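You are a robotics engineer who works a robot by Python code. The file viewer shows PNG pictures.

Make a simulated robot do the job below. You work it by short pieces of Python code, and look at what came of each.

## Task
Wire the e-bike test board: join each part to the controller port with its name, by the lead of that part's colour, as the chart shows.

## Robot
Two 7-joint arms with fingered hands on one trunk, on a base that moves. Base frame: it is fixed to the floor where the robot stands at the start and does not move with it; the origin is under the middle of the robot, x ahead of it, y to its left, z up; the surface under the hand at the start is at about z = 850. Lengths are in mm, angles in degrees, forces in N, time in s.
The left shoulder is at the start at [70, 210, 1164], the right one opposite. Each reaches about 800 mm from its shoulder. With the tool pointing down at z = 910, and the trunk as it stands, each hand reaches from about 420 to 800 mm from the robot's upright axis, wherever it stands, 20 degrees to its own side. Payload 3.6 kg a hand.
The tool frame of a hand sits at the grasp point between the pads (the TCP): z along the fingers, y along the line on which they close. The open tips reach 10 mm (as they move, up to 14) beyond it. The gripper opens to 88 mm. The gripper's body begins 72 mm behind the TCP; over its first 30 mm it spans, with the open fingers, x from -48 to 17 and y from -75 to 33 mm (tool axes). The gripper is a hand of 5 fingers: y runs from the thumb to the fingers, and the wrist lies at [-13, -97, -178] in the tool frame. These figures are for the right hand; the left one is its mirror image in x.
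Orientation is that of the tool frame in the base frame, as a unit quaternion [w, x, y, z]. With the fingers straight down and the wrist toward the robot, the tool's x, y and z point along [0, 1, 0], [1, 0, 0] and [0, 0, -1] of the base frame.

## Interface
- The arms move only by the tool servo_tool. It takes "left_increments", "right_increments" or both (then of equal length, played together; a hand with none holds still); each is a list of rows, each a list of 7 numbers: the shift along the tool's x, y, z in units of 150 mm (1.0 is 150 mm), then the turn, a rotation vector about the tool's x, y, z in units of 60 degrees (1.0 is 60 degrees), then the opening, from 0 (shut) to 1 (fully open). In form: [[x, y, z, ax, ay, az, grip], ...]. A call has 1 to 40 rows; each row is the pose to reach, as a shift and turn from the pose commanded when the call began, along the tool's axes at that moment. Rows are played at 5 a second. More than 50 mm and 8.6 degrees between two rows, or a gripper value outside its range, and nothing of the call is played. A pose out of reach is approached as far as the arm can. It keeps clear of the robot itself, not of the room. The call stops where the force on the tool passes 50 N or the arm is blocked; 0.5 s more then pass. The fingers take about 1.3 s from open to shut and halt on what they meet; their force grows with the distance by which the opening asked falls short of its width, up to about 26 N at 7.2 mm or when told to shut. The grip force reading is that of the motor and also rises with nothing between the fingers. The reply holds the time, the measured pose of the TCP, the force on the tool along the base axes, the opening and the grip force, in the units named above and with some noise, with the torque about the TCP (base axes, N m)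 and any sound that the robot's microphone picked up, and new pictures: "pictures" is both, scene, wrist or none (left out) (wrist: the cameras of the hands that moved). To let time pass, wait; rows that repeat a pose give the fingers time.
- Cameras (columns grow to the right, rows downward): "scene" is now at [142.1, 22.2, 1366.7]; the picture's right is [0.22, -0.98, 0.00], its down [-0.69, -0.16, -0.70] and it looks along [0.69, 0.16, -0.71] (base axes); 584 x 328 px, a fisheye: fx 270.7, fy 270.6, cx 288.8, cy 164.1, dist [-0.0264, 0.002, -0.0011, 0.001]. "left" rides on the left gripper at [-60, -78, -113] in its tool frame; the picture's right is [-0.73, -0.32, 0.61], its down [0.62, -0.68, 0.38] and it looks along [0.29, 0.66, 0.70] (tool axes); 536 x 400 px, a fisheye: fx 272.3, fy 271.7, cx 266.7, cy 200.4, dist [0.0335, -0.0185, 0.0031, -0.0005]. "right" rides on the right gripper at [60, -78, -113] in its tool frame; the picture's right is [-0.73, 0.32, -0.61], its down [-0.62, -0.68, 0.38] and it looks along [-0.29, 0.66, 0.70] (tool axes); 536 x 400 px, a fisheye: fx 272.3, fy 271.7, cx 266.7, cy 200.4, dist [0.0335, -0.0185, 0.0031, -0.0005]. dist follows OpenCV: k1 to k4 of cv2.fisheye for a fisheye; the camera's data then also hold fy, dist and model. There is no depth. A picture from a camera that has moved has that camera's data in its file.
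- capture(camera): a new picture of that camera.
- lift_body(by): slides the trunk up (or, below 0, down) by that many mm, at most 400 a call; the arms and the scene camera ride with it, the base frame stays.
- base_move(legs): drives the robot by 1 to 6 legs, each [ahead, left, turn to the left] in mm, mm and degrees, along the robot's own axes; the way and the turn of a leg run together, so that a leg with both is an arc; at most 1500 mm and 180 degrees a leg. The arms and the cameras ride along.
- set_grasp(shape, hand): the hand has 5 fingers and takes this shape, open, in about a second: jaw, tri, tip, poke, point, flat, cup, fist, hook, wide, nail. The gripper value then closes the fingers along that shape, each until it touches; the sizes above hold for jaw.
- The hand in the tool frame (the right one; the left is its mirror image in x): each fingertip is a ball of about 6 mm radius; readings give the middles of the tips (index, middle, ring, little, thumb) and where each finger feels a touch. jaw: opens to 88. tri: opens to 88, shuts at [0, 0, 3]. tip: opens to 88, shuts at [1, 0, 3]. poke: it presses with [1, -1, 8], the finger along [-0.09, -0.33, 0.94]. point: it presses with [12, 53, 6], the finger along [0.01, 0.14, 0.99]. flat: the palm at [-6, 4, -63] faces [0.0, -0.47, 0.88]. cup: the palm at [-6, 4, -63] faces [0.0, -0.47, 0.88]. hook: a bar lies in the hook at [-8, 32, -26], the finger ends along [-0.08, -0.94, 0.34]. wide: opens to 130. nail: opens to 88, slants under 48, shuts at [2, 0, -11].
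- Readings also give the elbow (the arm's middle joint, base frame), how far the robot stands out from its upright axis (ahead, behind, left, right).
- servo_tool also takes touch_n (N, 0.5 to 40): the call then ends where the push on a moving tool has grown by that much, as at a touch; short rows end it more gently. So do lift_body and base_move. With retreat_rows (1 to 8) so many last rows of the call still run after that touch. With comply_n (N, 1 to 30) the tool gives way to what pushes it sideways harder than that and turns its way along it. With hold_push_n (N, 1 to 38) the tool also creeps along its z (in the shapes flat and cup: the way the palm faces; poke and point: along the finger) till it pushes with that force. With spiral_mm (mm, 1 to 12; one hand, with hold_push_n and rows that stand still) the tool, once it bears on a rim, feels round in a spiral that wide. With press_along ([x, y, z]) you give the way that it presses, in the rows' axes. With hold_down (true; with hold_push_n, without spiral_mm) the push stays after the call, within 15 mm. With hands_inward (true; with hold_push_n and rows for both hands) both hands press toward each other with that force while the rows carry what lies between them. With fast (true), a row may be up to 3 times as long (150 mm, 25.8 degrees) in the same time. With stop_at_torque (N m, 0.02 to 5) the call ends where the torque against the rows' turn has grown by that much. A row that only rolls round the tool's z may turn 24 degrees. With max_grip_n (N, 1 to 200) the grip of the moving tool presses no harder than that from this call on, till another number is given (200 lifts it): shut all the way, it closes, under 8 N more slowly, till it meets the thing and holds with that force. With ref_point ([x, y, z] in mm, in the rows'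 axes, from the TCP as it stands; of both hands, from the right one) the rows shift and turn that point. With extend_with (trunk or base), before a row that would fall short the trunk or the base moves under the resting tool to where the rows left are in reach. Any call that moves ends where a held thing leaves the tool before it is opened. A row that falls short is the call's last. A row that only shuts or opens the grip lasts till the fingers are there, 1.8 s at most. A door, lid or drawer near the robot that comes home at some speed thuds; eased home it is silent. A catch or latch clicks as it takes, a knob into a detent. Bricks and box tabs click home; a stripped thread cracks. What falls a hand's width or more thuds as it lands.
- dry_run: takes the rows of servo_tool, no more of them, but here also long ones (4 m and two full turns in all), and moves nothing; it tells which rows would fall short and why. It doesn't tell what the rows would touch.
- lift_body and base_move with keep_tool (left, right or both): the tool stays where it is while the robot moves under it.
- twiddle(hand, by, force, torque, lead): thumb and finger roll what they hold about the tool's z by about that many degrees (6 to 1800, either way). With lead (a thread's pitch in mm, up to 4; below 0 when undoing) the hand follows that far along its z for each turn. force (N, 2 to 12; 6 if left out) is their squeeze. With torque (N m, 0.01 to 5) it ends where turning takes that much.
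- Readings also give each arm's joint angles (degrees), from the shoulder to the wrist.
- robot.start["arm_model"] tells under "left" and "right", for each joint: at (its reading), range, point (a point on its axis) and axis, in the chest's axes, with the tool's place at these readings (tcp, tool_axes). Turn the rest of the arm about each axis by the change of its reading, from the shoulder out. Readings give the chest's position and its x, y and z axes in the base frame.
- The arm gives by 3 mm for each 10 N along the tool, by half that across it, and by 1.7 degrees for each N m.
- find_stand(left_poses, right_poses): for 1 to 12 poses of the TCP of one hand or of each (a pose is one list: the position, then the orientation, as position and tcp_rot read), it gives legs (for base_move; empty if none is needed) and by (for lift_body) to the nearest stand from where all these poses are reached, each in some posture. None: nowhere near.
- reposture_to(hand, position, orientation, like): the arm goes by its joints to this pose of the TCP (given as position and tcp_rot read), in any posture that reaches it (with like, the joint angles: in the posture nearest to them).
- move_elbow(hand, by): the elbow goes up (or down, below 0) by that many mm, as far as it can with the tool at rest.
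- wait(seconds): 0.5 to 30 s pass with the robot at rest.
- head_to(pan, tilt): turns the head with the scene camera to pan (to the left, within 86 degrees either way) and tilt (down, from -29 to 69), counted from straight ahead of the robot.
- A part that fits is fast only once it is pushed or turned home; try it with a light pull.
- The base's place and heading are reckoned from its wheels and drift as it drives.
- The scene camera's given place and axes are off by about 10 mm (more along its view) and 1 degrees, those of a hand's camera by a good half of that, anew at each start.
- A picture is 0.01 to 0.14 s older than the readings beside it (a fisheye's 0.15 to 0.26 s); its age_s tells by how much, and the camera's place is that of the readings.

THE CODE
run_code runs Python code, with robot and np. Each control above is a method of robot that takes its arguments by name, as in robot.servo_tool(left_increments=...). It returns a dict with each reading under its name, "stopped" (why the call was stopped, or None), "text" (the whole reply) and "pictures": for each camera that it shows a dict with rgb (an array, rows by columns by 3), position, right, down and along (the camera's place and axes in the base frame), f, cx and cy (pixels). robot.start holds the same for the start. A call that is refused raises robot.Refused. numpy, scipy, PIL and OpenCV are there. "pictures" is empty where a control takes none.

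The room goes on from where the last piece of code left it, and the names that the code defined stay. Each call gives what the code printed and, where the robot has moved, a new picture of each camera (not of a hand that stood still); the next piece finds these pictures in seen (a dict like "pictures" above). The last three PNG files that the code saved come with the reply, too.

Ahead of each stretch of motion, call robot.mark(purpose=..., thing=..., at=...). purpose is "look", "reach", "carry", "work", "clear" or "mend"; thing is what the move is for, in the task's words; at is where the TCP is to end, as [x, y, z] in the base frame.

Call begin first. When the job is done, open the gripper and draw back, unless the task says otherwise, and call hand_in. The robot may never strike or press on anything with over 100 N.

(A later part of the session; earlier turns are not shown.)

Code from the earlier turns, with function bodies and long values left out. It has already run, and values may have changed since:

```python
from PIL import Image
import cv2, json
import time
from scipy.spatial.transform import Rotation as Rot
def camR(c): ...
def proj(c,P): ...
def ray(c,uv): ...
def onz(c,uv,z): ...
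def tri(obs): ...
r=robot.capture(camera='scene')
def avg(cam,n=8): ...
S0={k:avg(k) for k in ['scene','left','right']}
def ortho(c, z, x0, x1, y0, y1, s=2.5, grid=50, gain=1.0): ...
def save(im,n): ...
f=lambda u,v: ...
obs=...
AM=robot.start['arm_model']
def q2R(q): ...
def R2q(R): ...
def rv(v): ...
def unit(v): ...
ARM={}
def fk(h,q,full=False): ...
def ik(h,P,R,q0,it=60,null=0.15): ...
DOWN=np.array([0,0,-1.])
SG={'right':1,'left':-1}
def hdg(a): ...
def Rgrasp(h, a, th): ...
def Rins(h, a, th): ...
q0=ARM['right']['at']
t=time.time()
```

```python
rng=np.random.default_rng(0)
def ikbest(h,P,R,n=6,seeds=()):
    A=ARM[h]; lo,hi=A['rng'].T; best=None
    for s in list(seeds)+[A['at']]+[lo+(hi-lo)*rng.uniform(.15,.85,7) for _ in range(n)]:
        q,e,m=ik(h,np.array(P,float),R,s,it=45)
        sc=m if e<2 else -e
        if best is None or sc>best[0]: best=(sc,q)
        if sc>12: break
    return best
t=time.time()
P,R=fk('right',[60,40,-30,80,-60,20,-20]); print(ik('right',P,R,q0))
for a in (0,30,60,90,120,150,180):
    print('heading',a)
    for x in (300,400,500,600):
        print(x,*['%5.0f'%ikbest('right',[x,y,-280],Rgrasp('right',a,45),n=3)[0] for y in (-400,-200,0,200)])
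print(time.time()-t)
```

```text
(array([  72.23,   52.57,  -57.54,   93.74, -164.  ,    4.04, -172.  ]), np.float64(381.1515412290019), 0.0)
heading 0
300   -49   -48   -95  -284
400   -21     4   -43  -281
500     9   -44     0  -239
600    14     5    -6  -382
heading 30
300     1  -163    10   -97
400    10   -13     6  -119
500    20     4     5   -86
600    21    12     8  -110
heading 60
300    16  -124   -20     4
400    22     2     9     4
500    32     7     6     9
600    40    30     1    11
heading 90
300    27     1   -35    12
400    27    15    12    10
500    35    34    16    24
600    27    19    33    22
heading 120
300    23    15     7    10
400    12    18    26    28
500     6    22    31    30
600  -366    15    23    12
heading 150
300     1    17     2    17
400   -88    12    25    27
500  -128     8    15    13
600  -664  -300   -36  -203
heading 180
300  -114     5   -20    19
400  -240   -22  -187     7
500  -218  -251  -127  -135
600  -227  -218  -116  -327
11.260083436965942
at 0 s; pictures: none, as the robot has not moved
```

```python
def rvs(a,t):
    K=np.array([[0,-a[2],a[1]],[a[2],0,-a[0]],[-a[1],a[0],0]]); t=np.atleast_1d(t)[:,None,None]
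    return np.eye(3)+np.sin(t)*K+(1-np.cos(t))*(K@K)
def ang(a,u,v):
    u=u-np.sum(u*a,-1,keepdims=True)*a; v=v-np.sum(v*a,-1,keepdims=True)*a
    return np.arctan2(np.sum(np.cross(u,v)*a,-1),np.sum(u*v,-1))
def dec3(a1,a2,a3,R):
    # R=R(a1,t1)R(a2,t2)R(a3,t3); R (n,3,3); two solutions
    w=R@a3; c=w@a1
    A=a1@a3-(a1@a2)*(a2@a3); B=a1@np.cross(a2,a3); C=c-(a1@a2)*(a2@a3)
    ph=np.arctan2(B,A); d=np.arccos(np.clip(C/np.hypot(A,B),-1,1)); out=[]
    for t2 in (ph+d,ph-d):
        R2=rvs(a2,t2); t1=ang(a1,R2@a3,w); R3=np.transpose(rvs(a1,t1)@R2,(0,2,1))@R
        t3=ang(a3,np.broadcast_to(a2,w.shape),R3@a2); out.append(np.stack([t1,t2,t3],1))
    return out
for h,A in ARM.items():
    A['S']=A['p'][1]; A['W']=A['p'][5]; A['wt']=A['R'].T@(A['W']-A['tcp'])
    g=np.linspace(A['rng'][3,0],A['rng'][3,1],300); A['g4']=g
    A['w4']=rvs(A['a'][3],np.radians(g-A['at'][3]))@(A['W']-A['p'][3])+A['p'][3]-A['S']; A['d4']=np.linalg.norm(A['w4'],axis=1)
    print(h,A['wt'],A['d4'].max(),g[A['d4'].argmax()],A['d4'].min())
def ikall(h,P,R,n=72):
    A=ARM[h]; W=np.array(P,float)+R@A['wt']-A['S']; d=np.linalg.norm(W); i0=A['d4'].argmax()
    if d>A['d4'].max() or d<A['d4'].min(): return None
    q4=np.interp(-d,-A['d4'][i0:],A['g4'][i0:]); R4=rvs(A['a'][3],np.radians(q4-A['at'][3]))[0]
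    w=unit(R4@(A['W']-A['p'][3])+A['p'][3]-A['S']); u=W/d
    ax=np.cross(w,u); R0=rv(unit(ax)*np.arctan2(np.linalg.norm(ax),w@u))
    Rs=rvs(u,np.linspace(0,2*np.pi,n,endpoint=False))@R0
    Rw=np.transpose(Rs@R4,(0,2,1))@(R@A['R'].T)
    Q=[];E=[]
    for s in dec3(*A['a'][:3],Rs):
        for w_ in dec3(*A['a'][4:],Rw):
            Q.append(np.c_[np.degrees(s),np.full(n,q4-A['at'][3]),np.degrees(w_)]+A['at']); E.append(Rs@(A['p'][3]-A['S'])+A['S'])
    Q=np.vstack(Q); E=np.vstack(E); mid=A['rng'].mean(1); Q=(Q-mid+180)%360-180+mid
    m=np.minimum(Q-A['rng'][:,0],A['rng'][:,1]-Q); m[:,3]=np.minimum(m[:,3],q4-A['g4'][i0])
    return Q,m.min(1),E
def marg(h,P,R,zmin=-220):
    o=ikall(h,P,R)
    if o is None: return -99
    Q,m,E=o; ok=(E[:,2]>np.array(P)[2]+70)&(E[:,1]*-SG[h]>150)
    return m[ok].max() if ok.any() else -98
P,R=fk('right',[60,40,-30,80,-60,20,-20]); Q,m,E=ikall('right',P,R); print(Q[m.argmax()],m.max(),fk('right',Q[m.argmax()])[0]-P)
ys=range(-400,401,100)
for a,th in ((180,45),(180,35),(150,45)):
  for dz in (-300,-200):
    print('heading',a,'tilt',th,'dz',dz,list(ys))
    for x in (300,350,400,450,500,550):
        print(x,*['%5.0f'%marg('right',[x,y,dz],Rgrasp('right',a,th)) for y in ys])
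```

```text
left [  12.58  -96.88 -177.78] 600.7441997147528 11.023411371237458 240.62243587353092
right [ -12.55  -96.92 -177.89] 600.8130302292855 11.023411371237458 240.60951104319778
[ 84.87  53.24 -75.49  79.99  41.95  15.5  -98.33] 64.01133502828057 [ 0.06 -0.12 -0.14]
heading 180 tilt 45 dz -300 [-400, -300, -200, -100, 0, 100, 200, 300, 400]
300    -2     3    14    24    29    29    21   -98   -99
350   -10     0    10    19    25    28   -98   -99   -99
400   -22    -6     4    12    18    19   -98   -99   -99
450   -99   -18    -6     2     6     2   -99   -99   -99
500   -99   -99   -99   -16   -99   -99   -99   -99   -99
550   -99   -99   -99   -99   -99   -99   -99   -99   -99
heading 180 tilt 45 dz -200 [-400, -300, -200, -100, 0, 100, 200, 300, 400]
300    -9     4    12    21    28    28    23   -98   -99
350   -15    -3     6    16    23    27    19   -98   -99
400   -24   -10     1     9    16    18   -98   -99   -99
450   -40   -20    -8     0     5     5   -99   -99   -99
500   -99   -99   -22   -13   -10   -99   -99   -99   -99
550   -99   -99   -99   -99   -99   -99   -99   -99   -99
heading 180 tilt 35 dz -300 [-400, -300, -200, -100, 0, 100, 200, 300, 400]
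300     7     8    20    30    35    39    23   -98   -99
350    -1     6    17    25    32    31    19   -98   -99
400   -10     3    13    20    27    29   -98   -99   -99
450   -23    -5     6    14    18    18   -99   -99   -99
500   -99   -22    -6     2     5   -99   -99   -99   -99
550   -99   -99   -99   -99   -99   -99   -99   -99   -99
heading 180 tilt 35 dz -200 [-400, -300, -200, -100, 0, 100, 200, 300, 400]
300    -1    11    17    24    28    34    24   -98   -99
350    -6     6    11    21    29    28    21   -98   -99
400   -14    -1     7    17    24    27    14   -99   -99
450   -24    -9     2    10    16    17   -98   -99   -99
500   -99   -21    -8     0     4    -0   -99   -99   -99
550   -99   -99   -99   -19   -99   -99   -99   -99   -99
heading 150 tilt 45 dz -300 [-400, -300, -200, -100, 0, 100, 200, 300, 400]
300     6    15    30    25    26    33    34   -98   -98
350    -1    14    28    33    36    43    32   -98   -99
400    -6    10    23    31    37    43    29   -98   -99
450   -19     4    18    29    31    35    23   -99   -99
500   -99    -8    10    22    29    28   -98   -99   -99
550   -99   -99    -7     9    16   -99   -99   -99   -99
heading 150 tilt 45 dz -200 [-400, -300, -200, -100, 0, 100, 200, 300, 400]
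300     0    17    22    16    17    24    34   -98   -98
350    -4    13    21    27    28    35    34   -98   -98
400    -9     8    19    25    35    40    31   -98   -99
450   -17     2    15    26    28    34    27   -98   -99
500   -99    -7     9    20    27    26    19   -99   -99
550   -99   -99    -3    10    18    20   -99   -99   -99
at 0 s; pictures: none, as the robot has not moved
```

```python
print(onz(S0['scene'],[f(600,975),f(612,960)],0))
robot.mark(purpose='look',thing='table legs and floor in front of the base',at=[473,22,1095])
r=robot.head_to(pan=12.8,tilt=69); print(r['text'])
c=r['pictures']['scene']; D0=c
Image.fromarray(c['rgb']).resize((584*3,328*3),Image.LANCZOS).save('scene.png')
save(ortho(c,0,-400,600,-700,1100,s=0.8,grid=100,gain=1.6),'floor.png')
```

```text
[[255.9  505.65   0.  ]
 [289.69 494.66   0.  ]]
time: 1.3
left_position: [371.8, 383.0, 1104.8]
left_tcp_rot: [0.0, 0.708, 0.707, -0.002]
left_force: [-0.2, 0.3, -0.6]
left_moment: [0.02, 0.03, -0.01]
left_gripper_width: 87.6
left_grasp_force: 0.1
left_shape: jaw
left_fingertips: [[-5.5, 49.1, 2.7], [8.6, 49.5, 3.1], [23.3, 50.0, 0.0], [36.4, 48.2, -16.3], [0.0, -49.9, 0.9]]
left_joint angles: [49.2, 115.0, -33.3, 131.8, 96.8, -59.5, 30.0]
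left_elbow: [-1.4, 495.3, 1256.6]
right_position: [473.7, 22.3, 1095.1]
right_tcp_rot: [0.0, 0.707, 0.707, -0.001]
right_force: [0.2, 0.8, 0.1]
right_moment: [0.0, -0.01, -0.01]
right_gripper_width: 87.3
right_grasp_force: 0.1
right_shape: jaw
right_fingertips: [[4.8, 48.2, 2.3], [-9.4, 49.9, 3.0], [-22.9, 49.3, -0.1], [-36.5, 48.6, -15.8], [0.2, -50.0, 1.0]]
right_joint angles: [119.5, 18.2, -100.1, 109.9, -101.0, 80.9, -86.8]
right_elbow: [331.4, -278.4, 1310.0]
trunk travel left (down, up): [-700.0, 240.0]
robot x, y, heading: [-0.0, 0.1, -0.1]
stands out: [538.0, 267.0, 571.0, 335.0]
chest position: [2.2, 2.6, 1164.9]
chest axes: [[1.0, 0.0, -0.0019], [0.0, 1.0, -0.0014], [0.0019, 0.0014, 1.0]]
head pan, tilt: [12.8, 68.7]
at 1 s; pictures: scene, scene.png, floor.png
```

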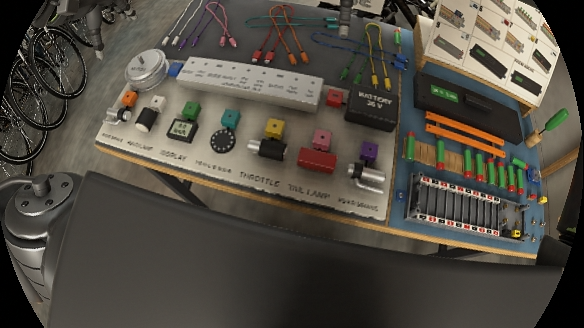

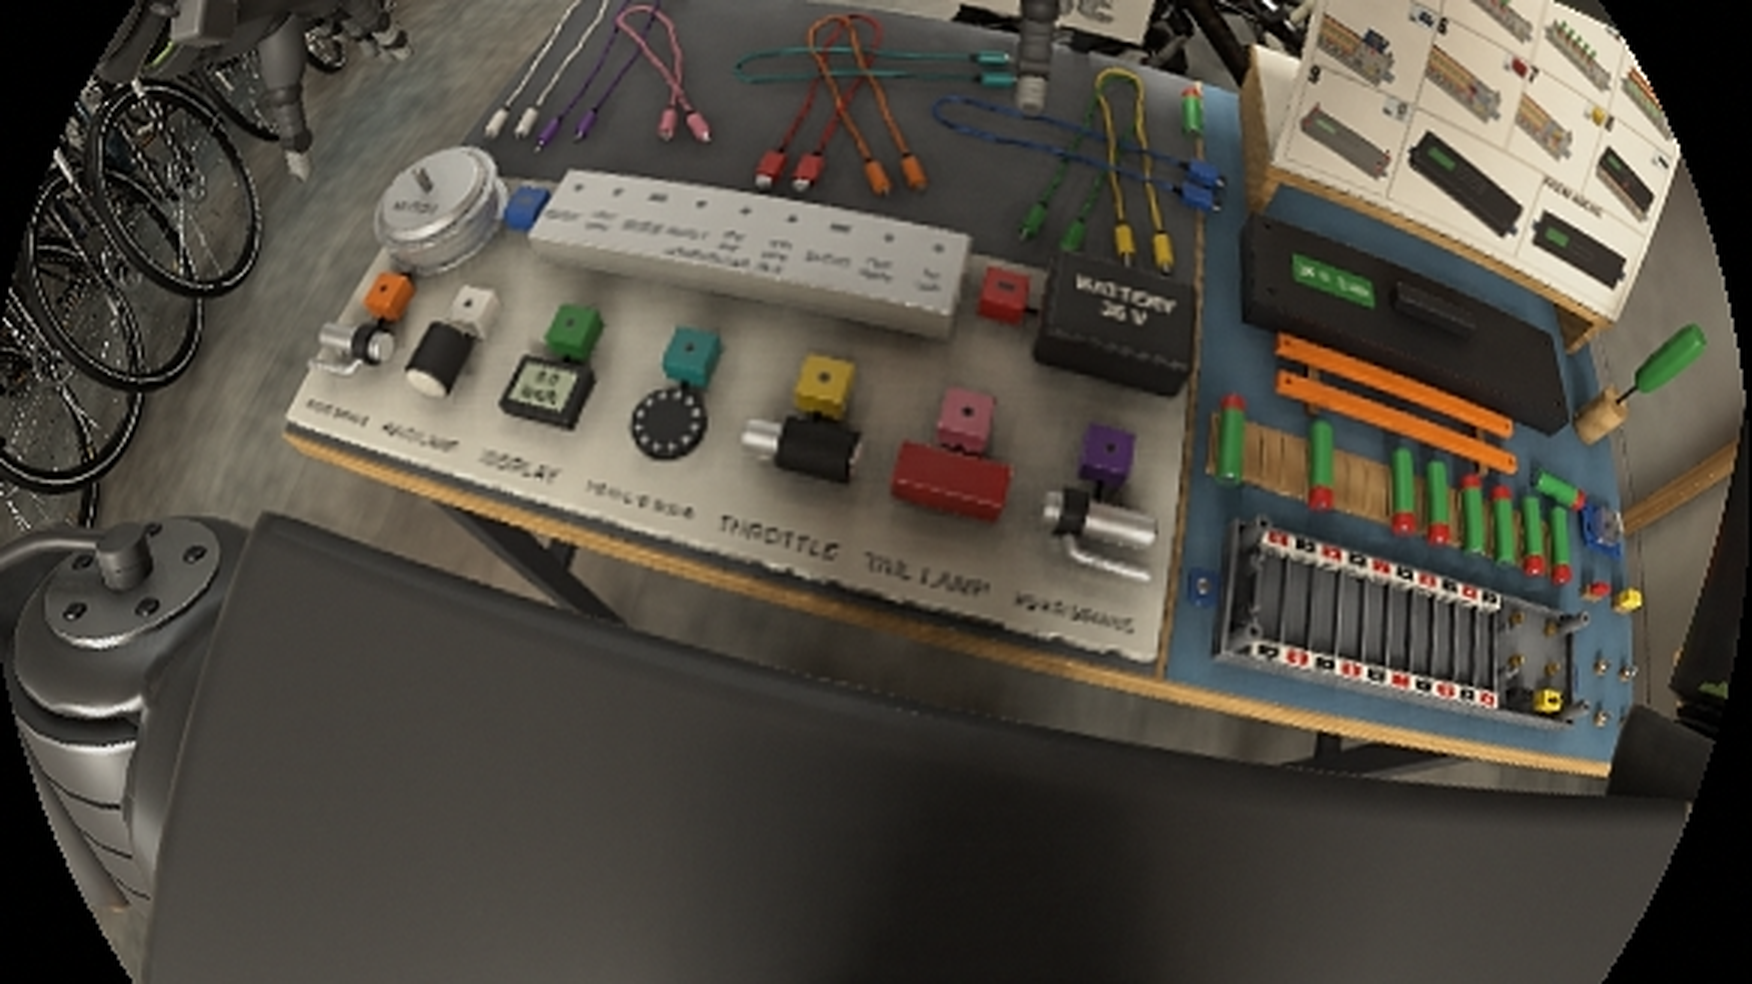

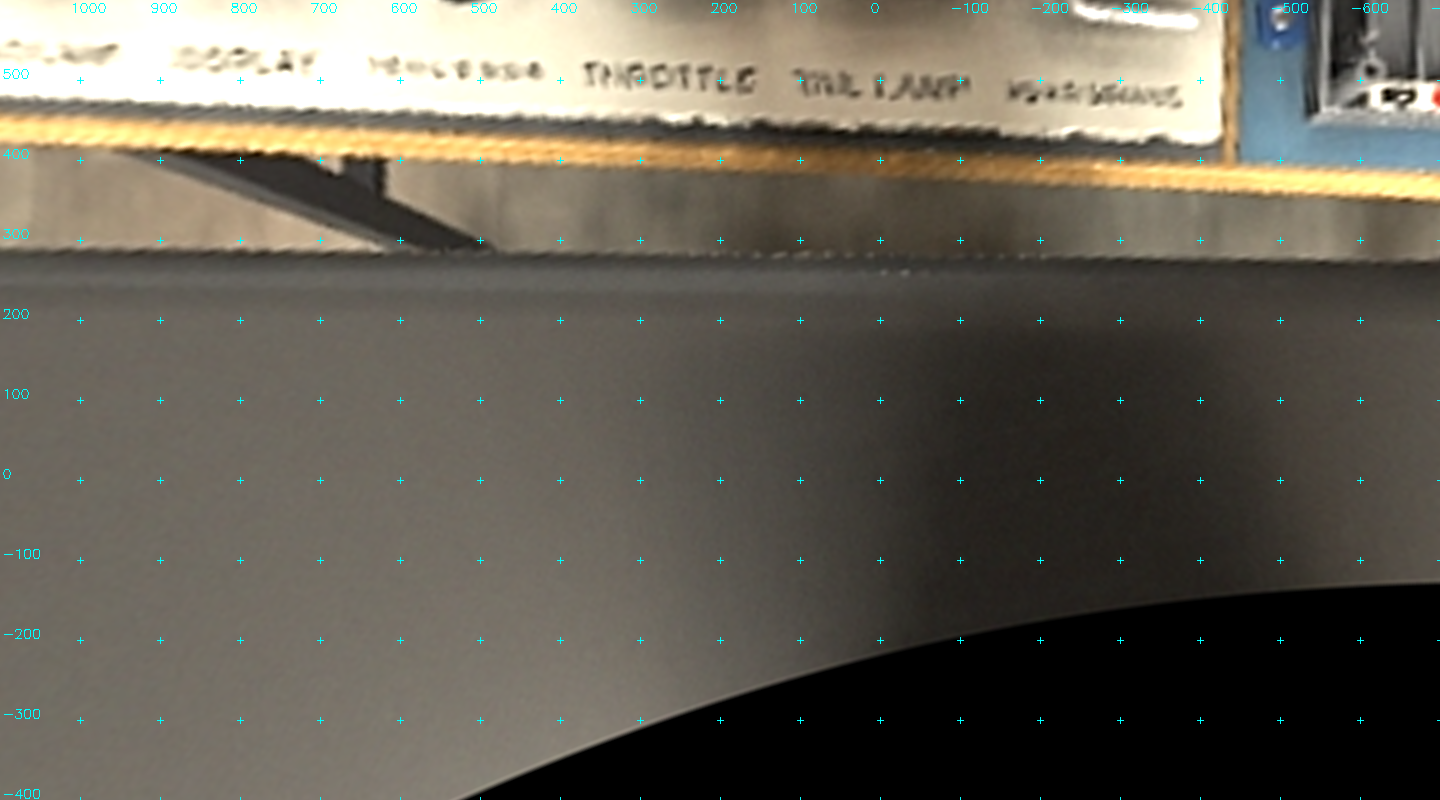

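```python
robot.mark(purpose='reach',thing='first lead plug',at=[580,125,860])
r=robot.set_grasp(shape='tip',hand='right'); print(r['text'])
def big(c,n,k=3,gain=1.0,box=None):
    im=np.asarray(c['rgb'],np.float32)
    if box: im=im[box[1]:box[3],box[0]:box[2]]
    save(cv2.resize(im*gain,None,fx=k,fy=k,interpolation=cv2.INTER_CUBIC),n)
R1=avg('right',3); big(R1,'right.png',gain=1.3)
L1=avg('left',2)
big(robot.capture(camera='scene')['pictures']['scene'],'scene.png')
```

```text
time: 2.2
left_position: [371.7, 383.1, 1104.8]
left_tcp_rot: [0.0, 0.708, 0.707, -0.002]
left_force: [-1.4, -0.4, -0.6]
left_moment: [-0.03, 0.0, 0.0]
left_gripper_width: 87.6
left_grasp_force: 0.0
left_shape: jaw
left_fingertips: [[-5.5, 49.1, 2.7], [8.6, 49.5, 3.1], [23.3, 50.0, 0.0], [36.4, 48.2, -16.3], [0.0, -49.9, 0.9]]
left_joint angles: [49.2, 115.0, -33.3, 131.8, 96.8, -59.5, 30.0]
left_elbow: [-1.4, 495.3, 1256.6]
right_position: [473.7, 22.3, 1095.2]
right_tcp_rot: [0.0, 0.707, 0.707, -0.001]
right_force: [0.4, -0.8, -0.2]
right_moment: [0.02, 0.0, 0.03]
right_gripper_width: 86.0
right_grasp_force: 0.1
right_shape: tip
right_fingertips: [[-0.2, 47.6, 3.2], [-9.0, -2.8, -38.1], [-20.7, -6.4, -44.4], [-30.5, -8.1, -47.3], [0.2, -50.0, 1.0]]
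right_joint angles: [119.5, 18.2, -100.1, 110.0, -101.0, 80.9, -86.8]
right_elbow: [331.4, -278.4, 1310.0]
trunk travel left (down, up): [-700.0, 240.0]
robot x, y, heading: [-0.0, 0.1, -0.1]
stands out: [530.0, 267.0, 571.0, 335.0]
chest position: [2.1, 2.6, 1164.9]
chest axes: [[1.0, 0.0, -0.0018], [0.0, 1.0, -0.0014], [0.0018, 0.0014, 1.0]]
head pan, tilt: [12.8, 68.7]
at 2 s; pictures: scene, right.png, scene.png
```

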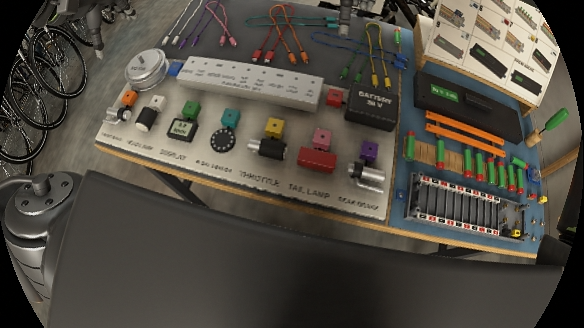

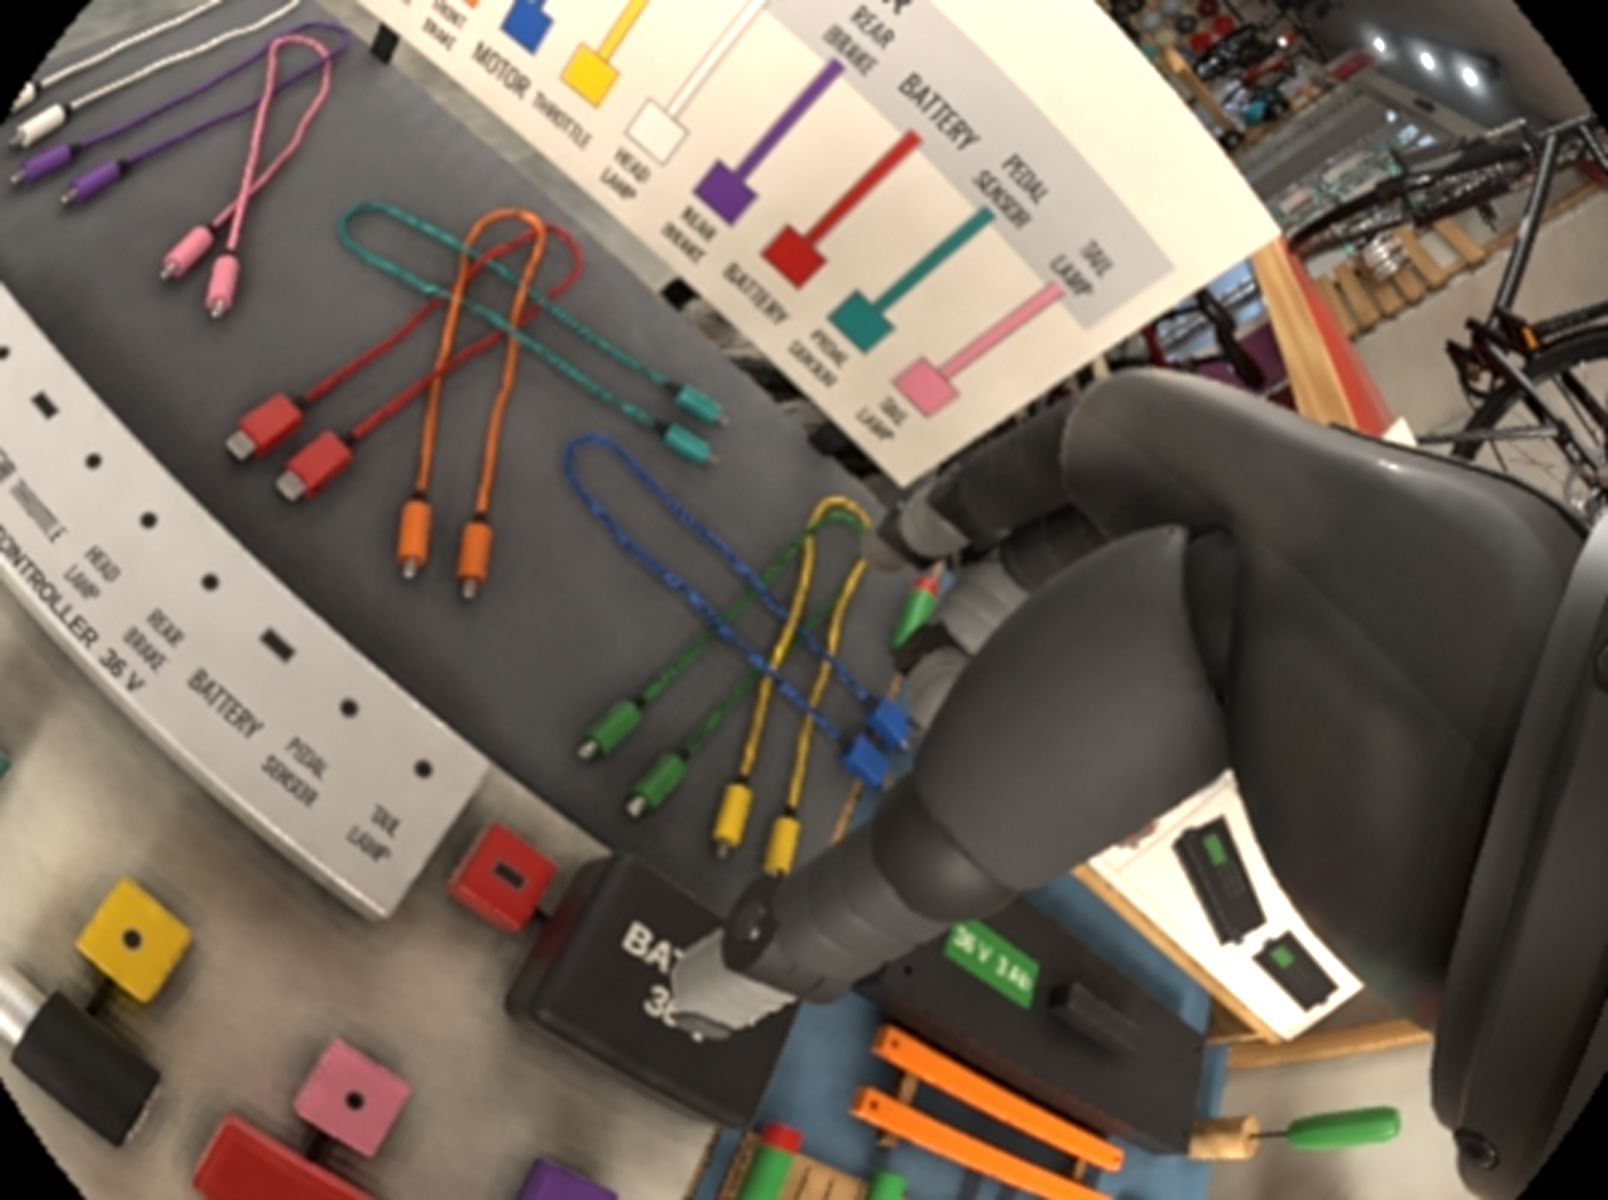

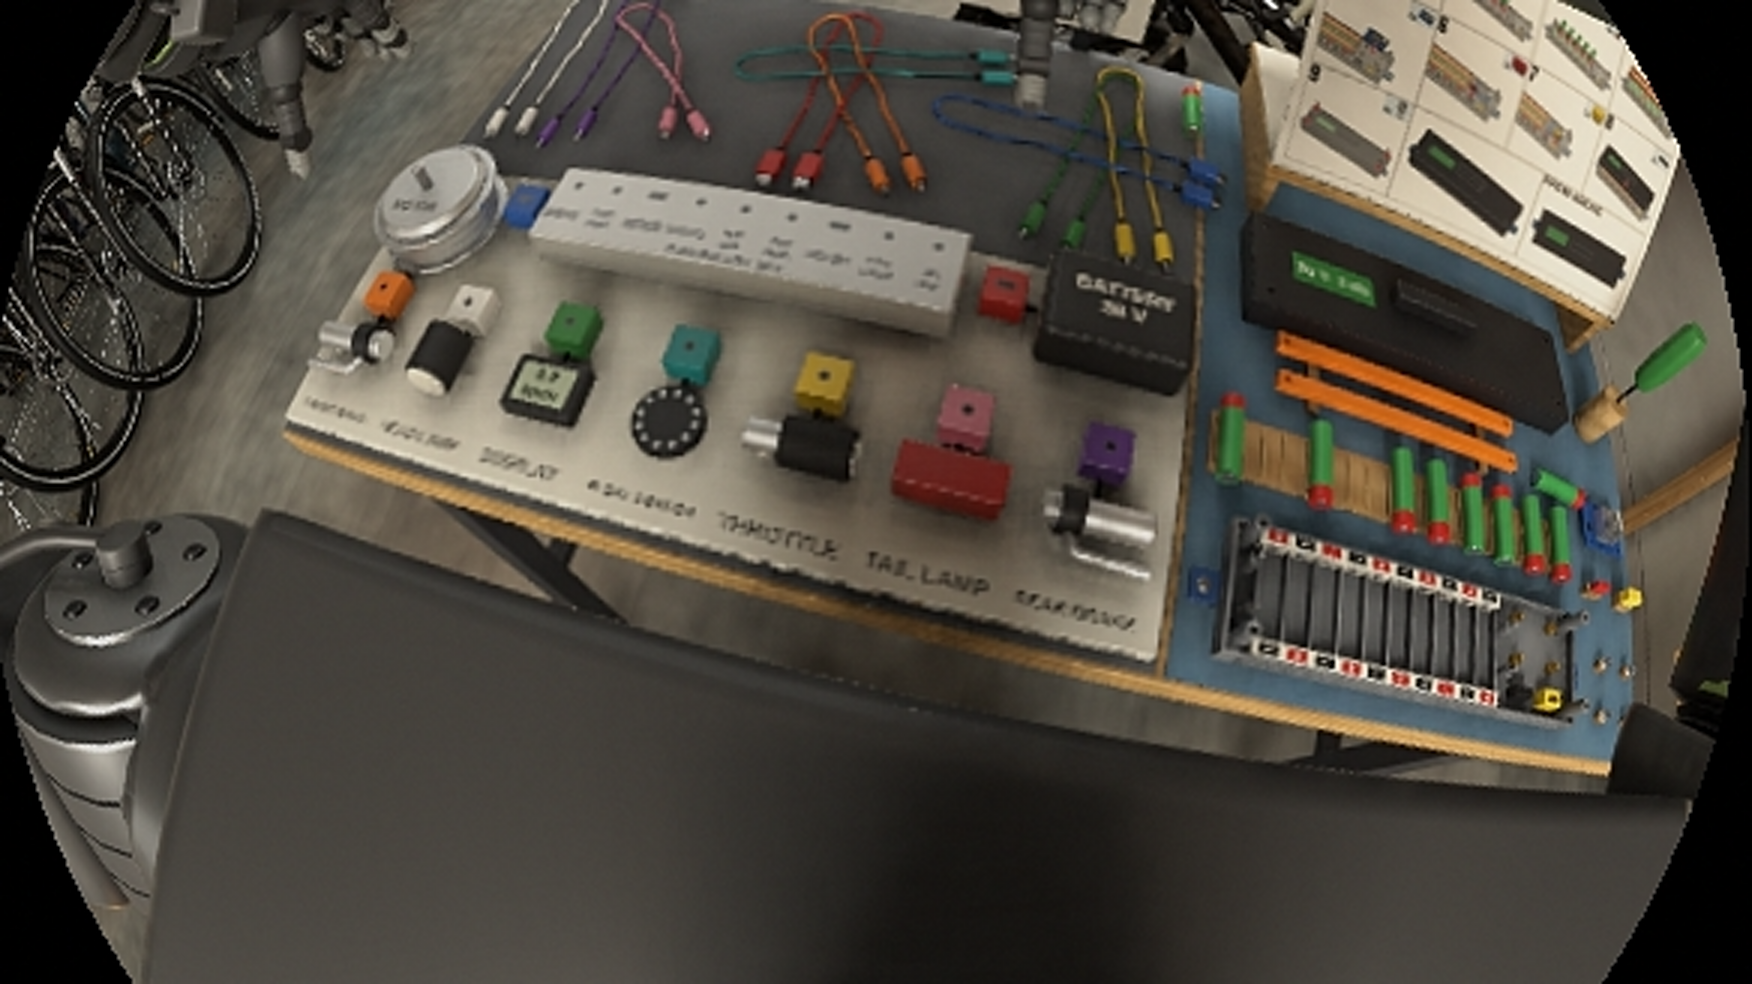

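```python
HOLE={f'p{i+1}':np.array([497-0.8*i,353-36.6*i,893.]) for i in range(9)}
HOLE.update(red=np.array([479,6,876.]),blue=np.array([490,402,876.]))
ROW=['orange','white','green','teal','yellow','pink','purple']
for i,k in enumerate(ROW): HOLE[k]=np.array([376-2.2*i,494-96.*i,876.])
HK=list(HOLE); FLAT={'p3','p7','red','blue'}
CAMERR={k:np.zeros(6) for k in ('scene','left','right')}
EP=[np.zeros(3)]; EPOCH=0
IMGS=[]
def epT(e):
    d=EP[e]; R=rv([0,0,np.radians(d[2])]); c=np.array([450,200,0.]); return R,c-R@c+np.array([d[0],d[1],0])
def cal(c,err=None,ep=None,jit=None):
    # calibrated camera in world frame
    e=CAMERR[c['name']] if err is None else err
    if jit is not None: e=e+jit
    if 'R0' not in c: c['R0']=camR(c)
    R=c['R0']; p=c['position']+R@e[:3]; R=R@rv(np.radians(e[3:]))
    d=EP[c['ep']] if ep is None else ep
    Q=rv([0,0,np.radians(d[2])]); c0=np.array([450,200,0.]); p=Q@(p-c0)+c0+np.array([d[0],d[1],0]); R=Q@R
    o=dict(c); o.update(position=p,right=R[:,0],down=R[:,1],along=R[:,2]); o.pop('R0'); return o
def tag(c,name): c=dict(c); c['name']=name; c['ep']=EPOCH; c['obs']={}; c['rgb']=np.asarray(c['rgb'],np.float32); return c
from scipy.sparse import lil_matrix
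def BA(imgs=None,verbose=True):
    imgs=[c for c in (imgs or IMGS) if c['obs']]; nh=len(HK); ne=len(EP); cams=list(CAMERR)
    iE=3*nh+18; iJ=iE+3*ne
    x0=np.r_[np.ravel([HOLE[k] for k in HK]),np.ravel([CAMERR[k] for k in cams]),np.ravel(EP),np.ravel([c.get('jit',np.zeros(6)) for c in imgs])]
    idx=[[HK.index(k) for k in c['obs']] for c in imgs]; uvs=[np.array(list(c['obs'].values())) for c in imgs]
    def rimg(x,i):
        c=imgs[i]; j=cams.index(c['name']); H=x[:3*nh].reshape(-1,3); jit=x[iJ+6*i:iJ+6*i+6]
        cc=cal(c,x[3*nh+6*j:3*nh+6*j+6],x[iE+3*c['ep']:iE+3*c['ep']+3],jit)
        d=(proj(cc,H[idx[i]])-uvs[i]).ravel()/0.3
        d=d/(1+(d/2.5)**2)**.25
        s=np.array([.3,.3,.3,.08,.08,.08])*(3 if c['name']=='scene' else 1)
        return np.r_[d,jit/s]
    def rpri(x):
        H=x[:3*nh].reshape(-1,3); C=x[3*nh:iE].reshape(3,6); E=x[iE:iJ].reshape(-1,3)
        o=[(C[0]/[10,10,15,1,1,1]),(C[1:]/[5,5,6,.6,.6,.6]).ravel(),E[0]*100,(np.diff(E,axis=0)/[15,15,1.5]).ravel()]
        o+=[np.diff(H[:9],2,axis=0).ravel()/.1,(H[:9,2]-H[:9,2].mean())/.1,(H[9:,2]-H[9:,2].mean())/.3,np.diff(H[11:],2,axis=0).ravel()/3]
        return np.concatenate(o)
    x=x0.copy()
    for it in range(8):
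        N=len(x); A=np.zeros((N,N)); b=np.zeros(N); 
        def acc(fun,cols):
            r0=fun(x); J=np.zeros((len(r0),len(cols)))
            for n,k in enumerate(cols):
                y=x.copy(); y[k]+=1e-3; J[:,n]=(fun(y)-r0)/1e-3
            A[np.ix_(cols,cols)]+=J.T@J; b[cols]-=J.T@r0
        acc(rpri,list(range(iJ)))
        for i,c in enumerate(imgs):
            j=cams.index(c['name'])
            cols=[3*k+a for k in idx[i] for a in range(3)]+list(range(3*nh+6*j,3*nh+6*j+6))+list(range(iE+3*c['ep'],iE+3*c['ep']+3))+list(range(iJ+6*i,iJ+6*i+6))
            acc(lambda y:rimg(y,i),cols)
        dx=np.linalg.solve(A+1e-5*np.eye(N),b); x+=dx
        if np.abs(dx).max()<0.02: break
    global SD
    SD=np.sqrt(np.diag(np.linalg.inv(A+1e-5*np.eye(N))))
    for n,k in enumerate(HK): HOLE[k]=x[3*n:3*n+3].copy()
    for j,k in enumerate(cams): CAMERR[k]=x[3*nh+6*j:3*nh+6*j+6].copy()
    for e in range(ne): EP[e]=x[iE+3*e:iE+3*e+3].copy()
    for i,c in enumerate(imgs): c['jit']=x[iJ+6*i:iJ+6*i+6].copy()
    if verbose:
        for j,k in enumerate(cams): print(k,CAMERR[k],'sd',SD[3*nh+6*j:3*nh+6*j+6])
        print('EP',EP[-1],SD[iJ-3:iJ],'p1',HOLE['p1'],'p9',HOLE['p9'],SD[24:27],'row z',HOLE['teal'][2])
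        for i,c in list(enumerate(imgs))[-4:]:
            d=proj(cal(c,jit=c['jit']),[HOLE[k] for k in c['obs']])-uvs[i]; print(c['name'],len(d),'rms %.2f max %.2f'%(np.sqrt((d**2).mean()),np.abs(d).max()),'jit',c['jit'])
def patch(cc,P,half,s):
    g=(np.arange(int(2*half*s)+1)/s-half); X,Y=np.meshgrid(P[0]-g,P[1]-g,indexing='ij')
    uv=proj(cc,np.stack([X.ravel(),Y.ravel(),np.full(X.size,P[2])],1)).astype(np.float32)
    H,W=cc['rgb'].shape[:2]
    ok=(uv[:,0].min()>0)&(uv[:,1].min()>0)&(uv[:,0].max()<W-1)&(uv[:,1].max()<H-1)
    return cv2.remap(cc['rgb'],uv[:,0].reshape(X.shape),uv[:,1].reshape(X.shape),cv2.INTER_CUBIC),ok
USED=set()
def detect(c,search=4,thr=0.8,keys=None,show=None):
    cc=cal(c,jit=c.get('jit')); s=4; c['obs']={}; tiles=[]
    for k in (keys or HK):
        if k in USED: continue
        P=HOLE[k]; v=P-cc['position']
        if v@cc['along']<0.4*np.linalg.norm(v) or -v[2]<0.25*np.linalg.norm(v): continue
        th=11 if k in FLAT else 7
        im,ok=patch(cc,P,th+search,s)
        if not ok: continue
        ch={'red':0,'orange':0,'blue':2,'green':1,'teal':1,'yellow':0,'pink':0,'purple':2}.get(k,1)
        g=im[...,ch].copy()
        gg=np.arange(2*th*s+1)/s-th; X,Y=np.meshgrid(gg,gg,indexing='ij')
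        T=((np.abs(X)<2.8)&(np.abs(Y)<6.8)) if k in FLAT else (np.hypot(X,Y)<3.2)
        d=np.linalg.norm(v); bl=d/272*0.7*s
        T=cv2.GaussianBlur(1-T.astype(np.float32),(0,0),sigmaX=bl,sigmaY=bl)
        if k in FLAT: T=T[4*s:-4*s]; g=g[4*s:-4*s]
        M=cv2.matchTemplate(g,T,cv2.TM_CCOEFF_NORMED); i,j=np.unravel_index(M.argmax(),M.shape)
        good=M[i,j]>thr and 0<i<M.shape[0]-1 and 0<j<M.shape[1]-1 and g.std()>3
        if good:
            di=.5*(M[i-1,j]-M[i+1,j])/(M[i-1,j]-2*M[i,j]+M[i+1,j]); dj=.5*(M[i,j-1]-M[i,j+1])/(M[i,j-1]-2*M[i,j]+M[i,j+1])
            off=np.array([search-(i+di)/s,search-(j+dj)/s,0]); c['obs'][k]=proj(cc,P+off)[0]
            if show: print(k,'%.2f'%M[i,j],off[:2],end='; ')
    if show: print()
for k in S0:
    c=tag(S0[k],k); c['obs']={h:np.array(f(*o[k])) for h,o in obs.items() if k in o}; IMGS.append(c)
IMGS[0]['obs'].update(orange=np.array(f(390,630)),purple=np.array(f(1104,831)))
BA()
IMGS.append(tag(D0,'scene'))
for c in IMGS: detect(c,search=5,thr=0.7,show=True)
BA()
for k in HK: print(k,HOLE[k])
```

```text
scene [-2.77 -3.49 -2.88  0.45 -0.36  0.23] sd [5.82 6.62 7.73 0.63 0.5  0.45]
left [-2.95 -2.42 -0.59  0.05 -0.18 -0.03] sd [4.28 4.44 4.33 0.46 0.44 0.35]
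right [-2.24  3.99  1.98  0.1  -0.21  0.04] sd [4.15 3.99 4.69 0.47 0.48 0.41]
EP [0. 0. 0.] [0.01 0.01 0.01] p1 [498.29 352.25 891.08] p9 [490.18  60.01 891.08] [6.18 5.13 9.32] row z 878.8687943089476
scene 18 rms 2.90 max 5.78 jit [-0.02 -0.03 -0.01  0.03 -0.02  0.01]
left 14 rms 0.67 max 1.60 jit [-0.01 -0.01 -0.    0.   -0.   -0.  ]
right 11 rms 2.91 max 5.52 jit [-0.01  0.01  0.    0.   -0.    0.  ]
orange 0.98 [-1.    2.99]; 
p1 0.98 [-0.2   0.07]; p2 0.98 [-0.34 -0.27]; p3 0.99 [-0.62 -0.67]; p4 0.99 [-0.82 -0.84]; p5 0.99 [-0.94 -1.12]; p6 0.99 [-1.2 -1.3]; p7 0.99 [-1.37 -1.62]; p8 0.99 [-1.59 -1.77]; p9 0.99 [-1.76 -1.92]; red 0.99 [-0.4  -1.32]; blue 0.98 [-0.48 -0.28]; white 0.98 [0.72 1.35]; green 0.97 [ 0.25 -0.29]; teal 0.99 [-0.03  0.15]; 
p4 0.99 [3.64 4.6 ]; p5 0.99 [3.52 4.17]; p6 0.99 [3.39 3.63]; p7 0.99 [3.25 3.1 ]; p8 0.99 [3.1  2.61]; p9 0.99 [3.03 2.14]; red 0.99 [4.34 2.16]; yellow 0.99 [4.73 3.38]; pink 0.99 [4.46 2.01]; 
orange 0.98 [ 3.21 -2.4 ]; 
scene [-4.93 -4.76  0.01  0.93 -0.43 -0.27] sd [8.08 8.2  9.35 0.72 0.73 0.66]
left [-2.65 -2.04  0.73  0.18 -0.14 -0.26] sd [4.32 4.47 4.37 0.48 0.44 0.37]
right [-1.82  5.28  1.51 -0.21 -0.15 -0.31] sd [4.59 4.15 4.84 0.51 0.54 0.43]
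EP [0. 0. 0.] [0.01 0.01 0.01] p1 [497.63 351.44 893.15] p9 [489.09  58.87 893.15] [ 6.66  5.99 10.36] row z 880.4325551928943
scene 1 rms 0.03 max 0.03 jit [ 0.08 -0.09  0.07  0.07  0.09  0.03]
left 14 rms 0.02 max 0.06 jit [-0.01 -0.01  0.    0.   -0.   -0.  ]
right 9 rms 0.75 max 2.16 jit [-0.01  0.02  0.   -0.   -0.   -0.01]
scene 1 rms 0.03 max 0.04 jit [-0.12  0.05 -0.07 -0.02 -0.11 -0.05]
p1 [497.63 351.44 893.15]
p2 [496.56 314.86 893.15]
p3 [495.5  278.29 893.15]
p4 [494.43 241.72 893.15]
p5 [493.36 205.16 893.15]
p6 [492.29 168.59 893.15]
p7 [491.22 132.02 893.15]
p8 [490.15  95.45 893.15]
p9 [489.09  58.87 893.15]
red [477.56   5.96 880.44]
blue [489.3  404.81 880.43]
orange [382.24 497.22 880.43]
white [379.81 401.47 880.44]
green [377.05 305.18 880.43]
teal [374.2  208.89 880.43]
yellow [370.56 111.81 880.43]
pink [366.65  14.36 880.43]
purple [362.74 -83.09 880.43]
at 2 s; pictures: none, as the robot has not moved
```

```python
def BA(imgs=None,verbose=True,nshow=4):
    imgs=[c for c in (imgs or IMGS) if c['obs']]; nh=len(HK); ne=len(EP); cams=list(CAMERR)
    iE=3*nh+18; iJ=iE+3*ne
    x=np.r_[np.ravel([HOLE[k] for k in HK]),np.ravel([CAMERR[k] for k in cams]),np.ravel(EP),np.ravel([c.get('jit',np.zeros(6)) for c in imgs])]
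    idx=[[HK.index(k) for k in c['obs']] for c in imgs]; uvs=[np.array(list(c['obs'].values())) for c in imgs]
    def rimg(x,i):
        c=imgs[i]; j=cams.index(c['name']); H=x[:3*nh].reshape(-1,3); jit=x[iJ+6*i:iJ+6*i+6]
        cc=cal(c,x[3*nh+6*j:3*nh+6*j+6],x[iE+3*c['ep']:iE+3*c['ep']+3],jit)
        d=(proj(cc,H[idx[i]])-uvs[i]).ravel()/0.25
        s=np.array([.3,.3,.3,.08,.08,.08])*(3 if c['name']=='scene' else 1)
        return np.r_[d,jit/s]
    def rpri(x):
        H=x[:3*nh].reshape(-1,3); C=x[3*nh:iE].reshape(3,6); E=x[iE:iJ].reshape(-1,3)
        o=[(C[0]/[10,10,15,1,1,1]),(C[1:]/[5,5,6,.6,.6,.6]).ravel(),E[0]*100,(np.diff(E,axis=0)/[15,15,1.5]).ravel()]
        o+=[np.diff(H[:9],2,axis=0).ravel()/.1,(H[:9,2]-H[:9,2].mean())/.1,(H[9:,2]-H[9:,2].mean())/.3,np.diff(H[11:],2,axis=0).ravel()/1]
        return np.concatenate(o)
    for it in range(12):
        N=len(x); A=np.zeros((N,N)); b=np.zeros(N); 
        def acc(fun,cols,rob=False):
            r0=fun(x); J=np.zeros((len(r0),len(cols)))
            for n,k in enumerate(cols):
                y=x.copy(); y[k]+=1e-3; J[:,n]=(fun(y)-r0)/1e-3
            w=np.ones(len(r0))
            if rob: w[:-6]=1/np.sqrt(1+(r0[:-6]/2)**2)
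            A[np.ix_(cols,cols)]+=J.T@(J*w[:,None]); b[cols]-=J.T@(r0*w)
        acc(rpri,list(range(iJ)))
        for i,c in enumerate(imgs):
            j=cams.index(c['name'])
            cols=[3*k+a for k in idx[i] for a in range(3)]+list(range(3*nh+6*j,3*nh+6*j+6))+list(range(iE+3*c['ep'],iE+3*c['ep']+3))+list(range(iJ+6*i,iJ+6*i+6))
            acc(lambda y:rimg(y,i),cols,True)
        dx=np.linalg.solve(A+1e-5*np.eye(N),b); x+=dx
        if np.abs(dx).max()<0.02: break
    global SD
    SD=np.sqrt(np.diag(np.linalg.inv(A+1e-5*np.eye(N))))
    for n,k in enumerate(HK): HOLE[k]=x[3*n:3*n+3].copy()
    for j,k in enumerate(cams): CAMERR[k]=x[3*nh+6*j:3*nh+6*j+6].copy()
    for e in range(ne): EP[e]=x[iE+3*e:iE+3*e+3].copy()
    for i,c in enumerate(imgs): c['jit']=x[iJ+6*i:iJ+6*i+6].copy()
    if verbose:
        for j,k in enumerate(cams): print(k,CAMERR[k],'sd',SD[3*nh+6*j:3*nh+6*j+6])
        print('EP',EP[-1],SD[iJ-3:iJ],'p1',HOLE['p1'],'p9',HOLE['p9'],SD[24:27],'row z %.1f'%HOLE['teal'][2])
        for i,c in list(enumerate(imgs))[-nshow:]:
            d=proj(cal(c,jit=c['jit']),[HOLE[k] for k in c['obs']])-uvs[i]; print(c['name'],len(d),'rms %.2f max %.2f'%(np.sqrt((d**2).mean()),np.abs(d).max()),'jit',c['jit'])
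for c,k in zip(IMGS,S0): c['obs']={h:np.array(f(*o[k])) for h,o in obs.items() if k in o}
IMGS[0]['obs'].update(orange=np.array(f(390,630)),purple=np.array(f(1104,831))); IMGS[3]['obs']={}
BA()
for c in IMGS: detect(c,search=6,thr=0.7,show=True)
BA()
for k in HK: print(k,HOLE[k])
```

```text
scene [-9.48 -4.46 -6.05  1.55  0.14 -0.76] sd [5.12 5.03 7.41 0.45 0.42 0.37]
left [-3.81 -4.03  1.93  0.03  0.11 -0.31] sd [4.19 4.35 4.21 0.42 0.37 0.32]
right [-1.84  6.65  1.07 -0.02  0.   -0.25] sd [4.07 3.86 4.63 0.43 0.43 0.33]
EP [-0.  0. -0.] [0.01 0.01 0.01] p1 [497.97 350.63 894.12] p9 [489.82  58.63 894.1 ] [6.04 4.86 9.02] row z 881.7
scene 18 rms 0.16 max 0.53 jit [-0.08 -0.04 -0.02  0.09  0.01 -0.04]
left 14 rms 0.10 max 0.22 jit [-0.01 -0.01  0.    0.    0.   -0.01]
right 11 rms 0.12 max 0.31 jit [-0.01  0.02  0.   -0.    0.   -0.  ]
p1 0.99 [-0.22  0.29]; p2 0.98 [0.16 0.4 ]; p3 0.98 [0.04 0.48]; p4 0.98 [0.04 0.7 ]; p5 0.97 [0.17 0.45]; p6 0.99 [0.13 0.44]; p7 0.98 [0.17 0.28]; p8 0.98 [0.11 0.09]; p9 0.99 [0.08 0.03]; red 0.98 [ 0.54 -0.48]; blue 0.84 [ 0.44 -1.06]; orange 0.98 [-0.45  2.88]; white 0.97 [-0.38  1.29]; green 0.98 [0.21 0.42]; teal 0.98 [-0.22  0.52]; yellow 0.99 [-0.05  0.41]; pink 0.99 [ 0.17 -0.06]; purple 0.98 [-0.24 -0.71]; 
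p1 0.98 [-0.12 -0.15]; p2 0.98 [ 0.01 -0.09]; p3 0.99 [-0.01 -0.12]; p4 0.99 [0.03 0.02]; p5 0.99 [0.13 0.  ]; p6 0.99 [0.08 0.05]; p7 0.99 [ 0.11 -0.1 ]; p8 0.99 [ 0.09 -0.13]; p9 0.99 [ 0.11 -0.23]; red 0.99 [ 0.57 -0.48]; blue 0.97 [ 0.44 -0.67]; white 0.98 [-0.17  0.25]; green 0.97 [ 0.16 -0.24]; teal 0.99 [-0.03  0.15]; 
p4 1.00 [-0.02  0.08]; p5 1.00 [-0.    0.23]; p6 1.00 [-0.    0.23]; p7 0.99 [-0.04  0.19]; p8 0.99 [-0.08  0.12]; p9 0.99 [-0.06 -0.  ]; red 0.99 [ 0.2  -0.16]; yellow 0.99 [-0.11  0.11]; pink 0.99 [-0.   -0.14]; 
p1 0.98 [1.89 3.85]; p2 0.97 [2.41 3.68]; p3 0.98 [2.12 3.9 ]; p4 0.98 [2.26 3.74]; p5 0.98 [2.38 3.84]; p6 0.99 [2.44 3.59]; p7 0.99 [2.66 3.36]; p8 0.98 [2.46 3.35]; p9 0.98 [2.86 3.12]; red 0.97 [3.36 2.71]; white 0.98 [1.74 5.1 ]; green 0.99 [2.57 4.01]; teal 0.98 [2.24 3.55]; yellow 0.98 [2.79 3.4 ]; pink 0.99 [3.11 2.91]; purple 0.97 [2.92 2.35]; 
scene [-9.3  -0.82 -0.92  1.86 -0.03 -0.67] sd [4.57 2.96 4.26 0.35 0.32 0.33]
left [-3.01 -5.04  2.08  0.    0.06 -0.17] sd [3.75 3.71 4.1  0.39 0.35 0.29]
right [-3.32  6.16  1.31 -0.08 -0.17 -0.16] sd [3.58 3.51 4.53 0.41 0.44 0.32]
EP [-0.  0. -0.] [0.01 0.01 0.01] p1 [496.22 349.6  897.15] p9 [487.68  60.98 897.15] [5.62 4.06 7.02] row z 884.8
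scene 18 rms 0.05 max 0.17 jit [-0.02 -0.15  0.07  0.09 -0.03 -0.03]
left 14 rms 0.04 max 0.08 jit [-0.01 -0.02  0.01  0.    0.   -0.  ]
right 9 rms 0.03 max 0.07 jit [-0.01  0.02  0.   -0.   -0.   -0.  ]
scene 16 rms 0.06 max 0.11 jit [-0.05  0.15 -0.07  0.02  0.03 -0.01]
p1 [496.22 349.6  897.15]
p2 [495.16 313.52 897.15]
p3 [494.09 277.45 897.15]
p4 [493.02 241.38 897.15]
p5 [491.95 205.31 897.15]
p6 [490.88 169.23 897.15]
p7 [489.82 133.15 897.15]
p8 [488.75  97.06 897.15]
p9 [487.68  60.98 897.15]
red [476.21   8.9  884.83]
blue [487.96 402.03 884.79]
orange [383.33 494.43 884.85]
white [380.18 399.15 884.83]
green [377.39 303.97 884.83]
teal [374.53 208.78 884.77]
yellow [371.65 113.48 884.83]
pink [368.77  18.13 884.85]
purple [366.13 -77.08 884.84]
at 2 s; pictures: none, as the robot has not moved
```

```python
C=[cal(c,jit=c['jit']) for c in IMGS]
pts={'redA_tip':dict(left=(1200,411),right=(236,452)),'motor_shaft':dict(left=(800,810),scene=(424,518)),
'batt_rearL':dict(right=(623,853),scene=(1047,640)),'chart_bl':dict(left=(695,405),scene=(638,330)),'chart_tl':dict(left=(385,178),scene=(604,80)),
'cell':dict(right=(912,625),scene=(1179,462)),'ctrl_corner':dict(right=(490,768),left=(1478,216),scene=(965,626)),
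'orA':dict(right=(415,535),left=(1277,285),scene=(872,556)),'orB':dict(right=(475,555),left=(1295,246),scene=(907,554)),
'grA':dict(right=(613,728),left=(1432,174),scene=(1026,600)),'pinkA':dict(right=(190,250),left=(986,468),scene=(671,493)),
'purA':dict(right=(45,162),left=(853,619),scene=(553,492))}
ci=dict(scene=0,left=1,right=2)
for k,o in pts.items(): print(k,*tri([(C[ci[c]],f(*uv)) for c,uv in o.items()]))
a=ortho(C[2],862,520,850,-200,520,s=2.4,gain=1.3); b=ortho(C[1],862,520,850,-200,520,s=2.4,gain=1.3)
save(np.vstack([a,b]),'mat.png')
save(ortho(C[2],862,530,630,70,240,s=9,grid=10,gain=1.3),'zoom.png')
```

```text
redA_tip [558.57 218.28 855.26] [0.011924810233300545, 0.01404625264163288]
motor_shaft [465.04 480.1  941.19] [0.24015301789751567, 0.12489304612585503]
batt_rearL [504.8  -21.63 900.81] [1.3286883553384576, 0.7388907626976127]
chart_bl [846.83 468.78 886.41] [1.1186567632949143, 0.7600465671170101]
chart_tl [ 864.02  476.   1181.46] [0.1000416774681272, 0.061613459696452835]
cell [ 748.67 -133.48  881.88] [3.1373292791581, 2.071610844092699]
ctrl_corner [506.    40.51 895.39] [1.2005311457542978, 0.48574427941719855, 0.5988792045382956]
orA [587.61 128.5  859.45] [1.6717433960969712, 0.8299711700694017, 1.1633209129682054]
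orB [598.8 100.2 860.1] [1.055320745569204, 0.2592165585456169, 0.5218730462506181]
grA [573.26  -3.79 857.5 ] [0.7699839751520936, 0.2615054970812327, 0.45000234010811474]
pinkA [622.6  328.99 858.68] [0.6552200333939676, 0.4205774353076988, 0.10955701321031225]
purA [597.33 445.93 858.48] [0.48032592569281096, 1.0173204099006965, 0.4442717795391574]
at 2 s; pictures: mat.png, zoom.png
```

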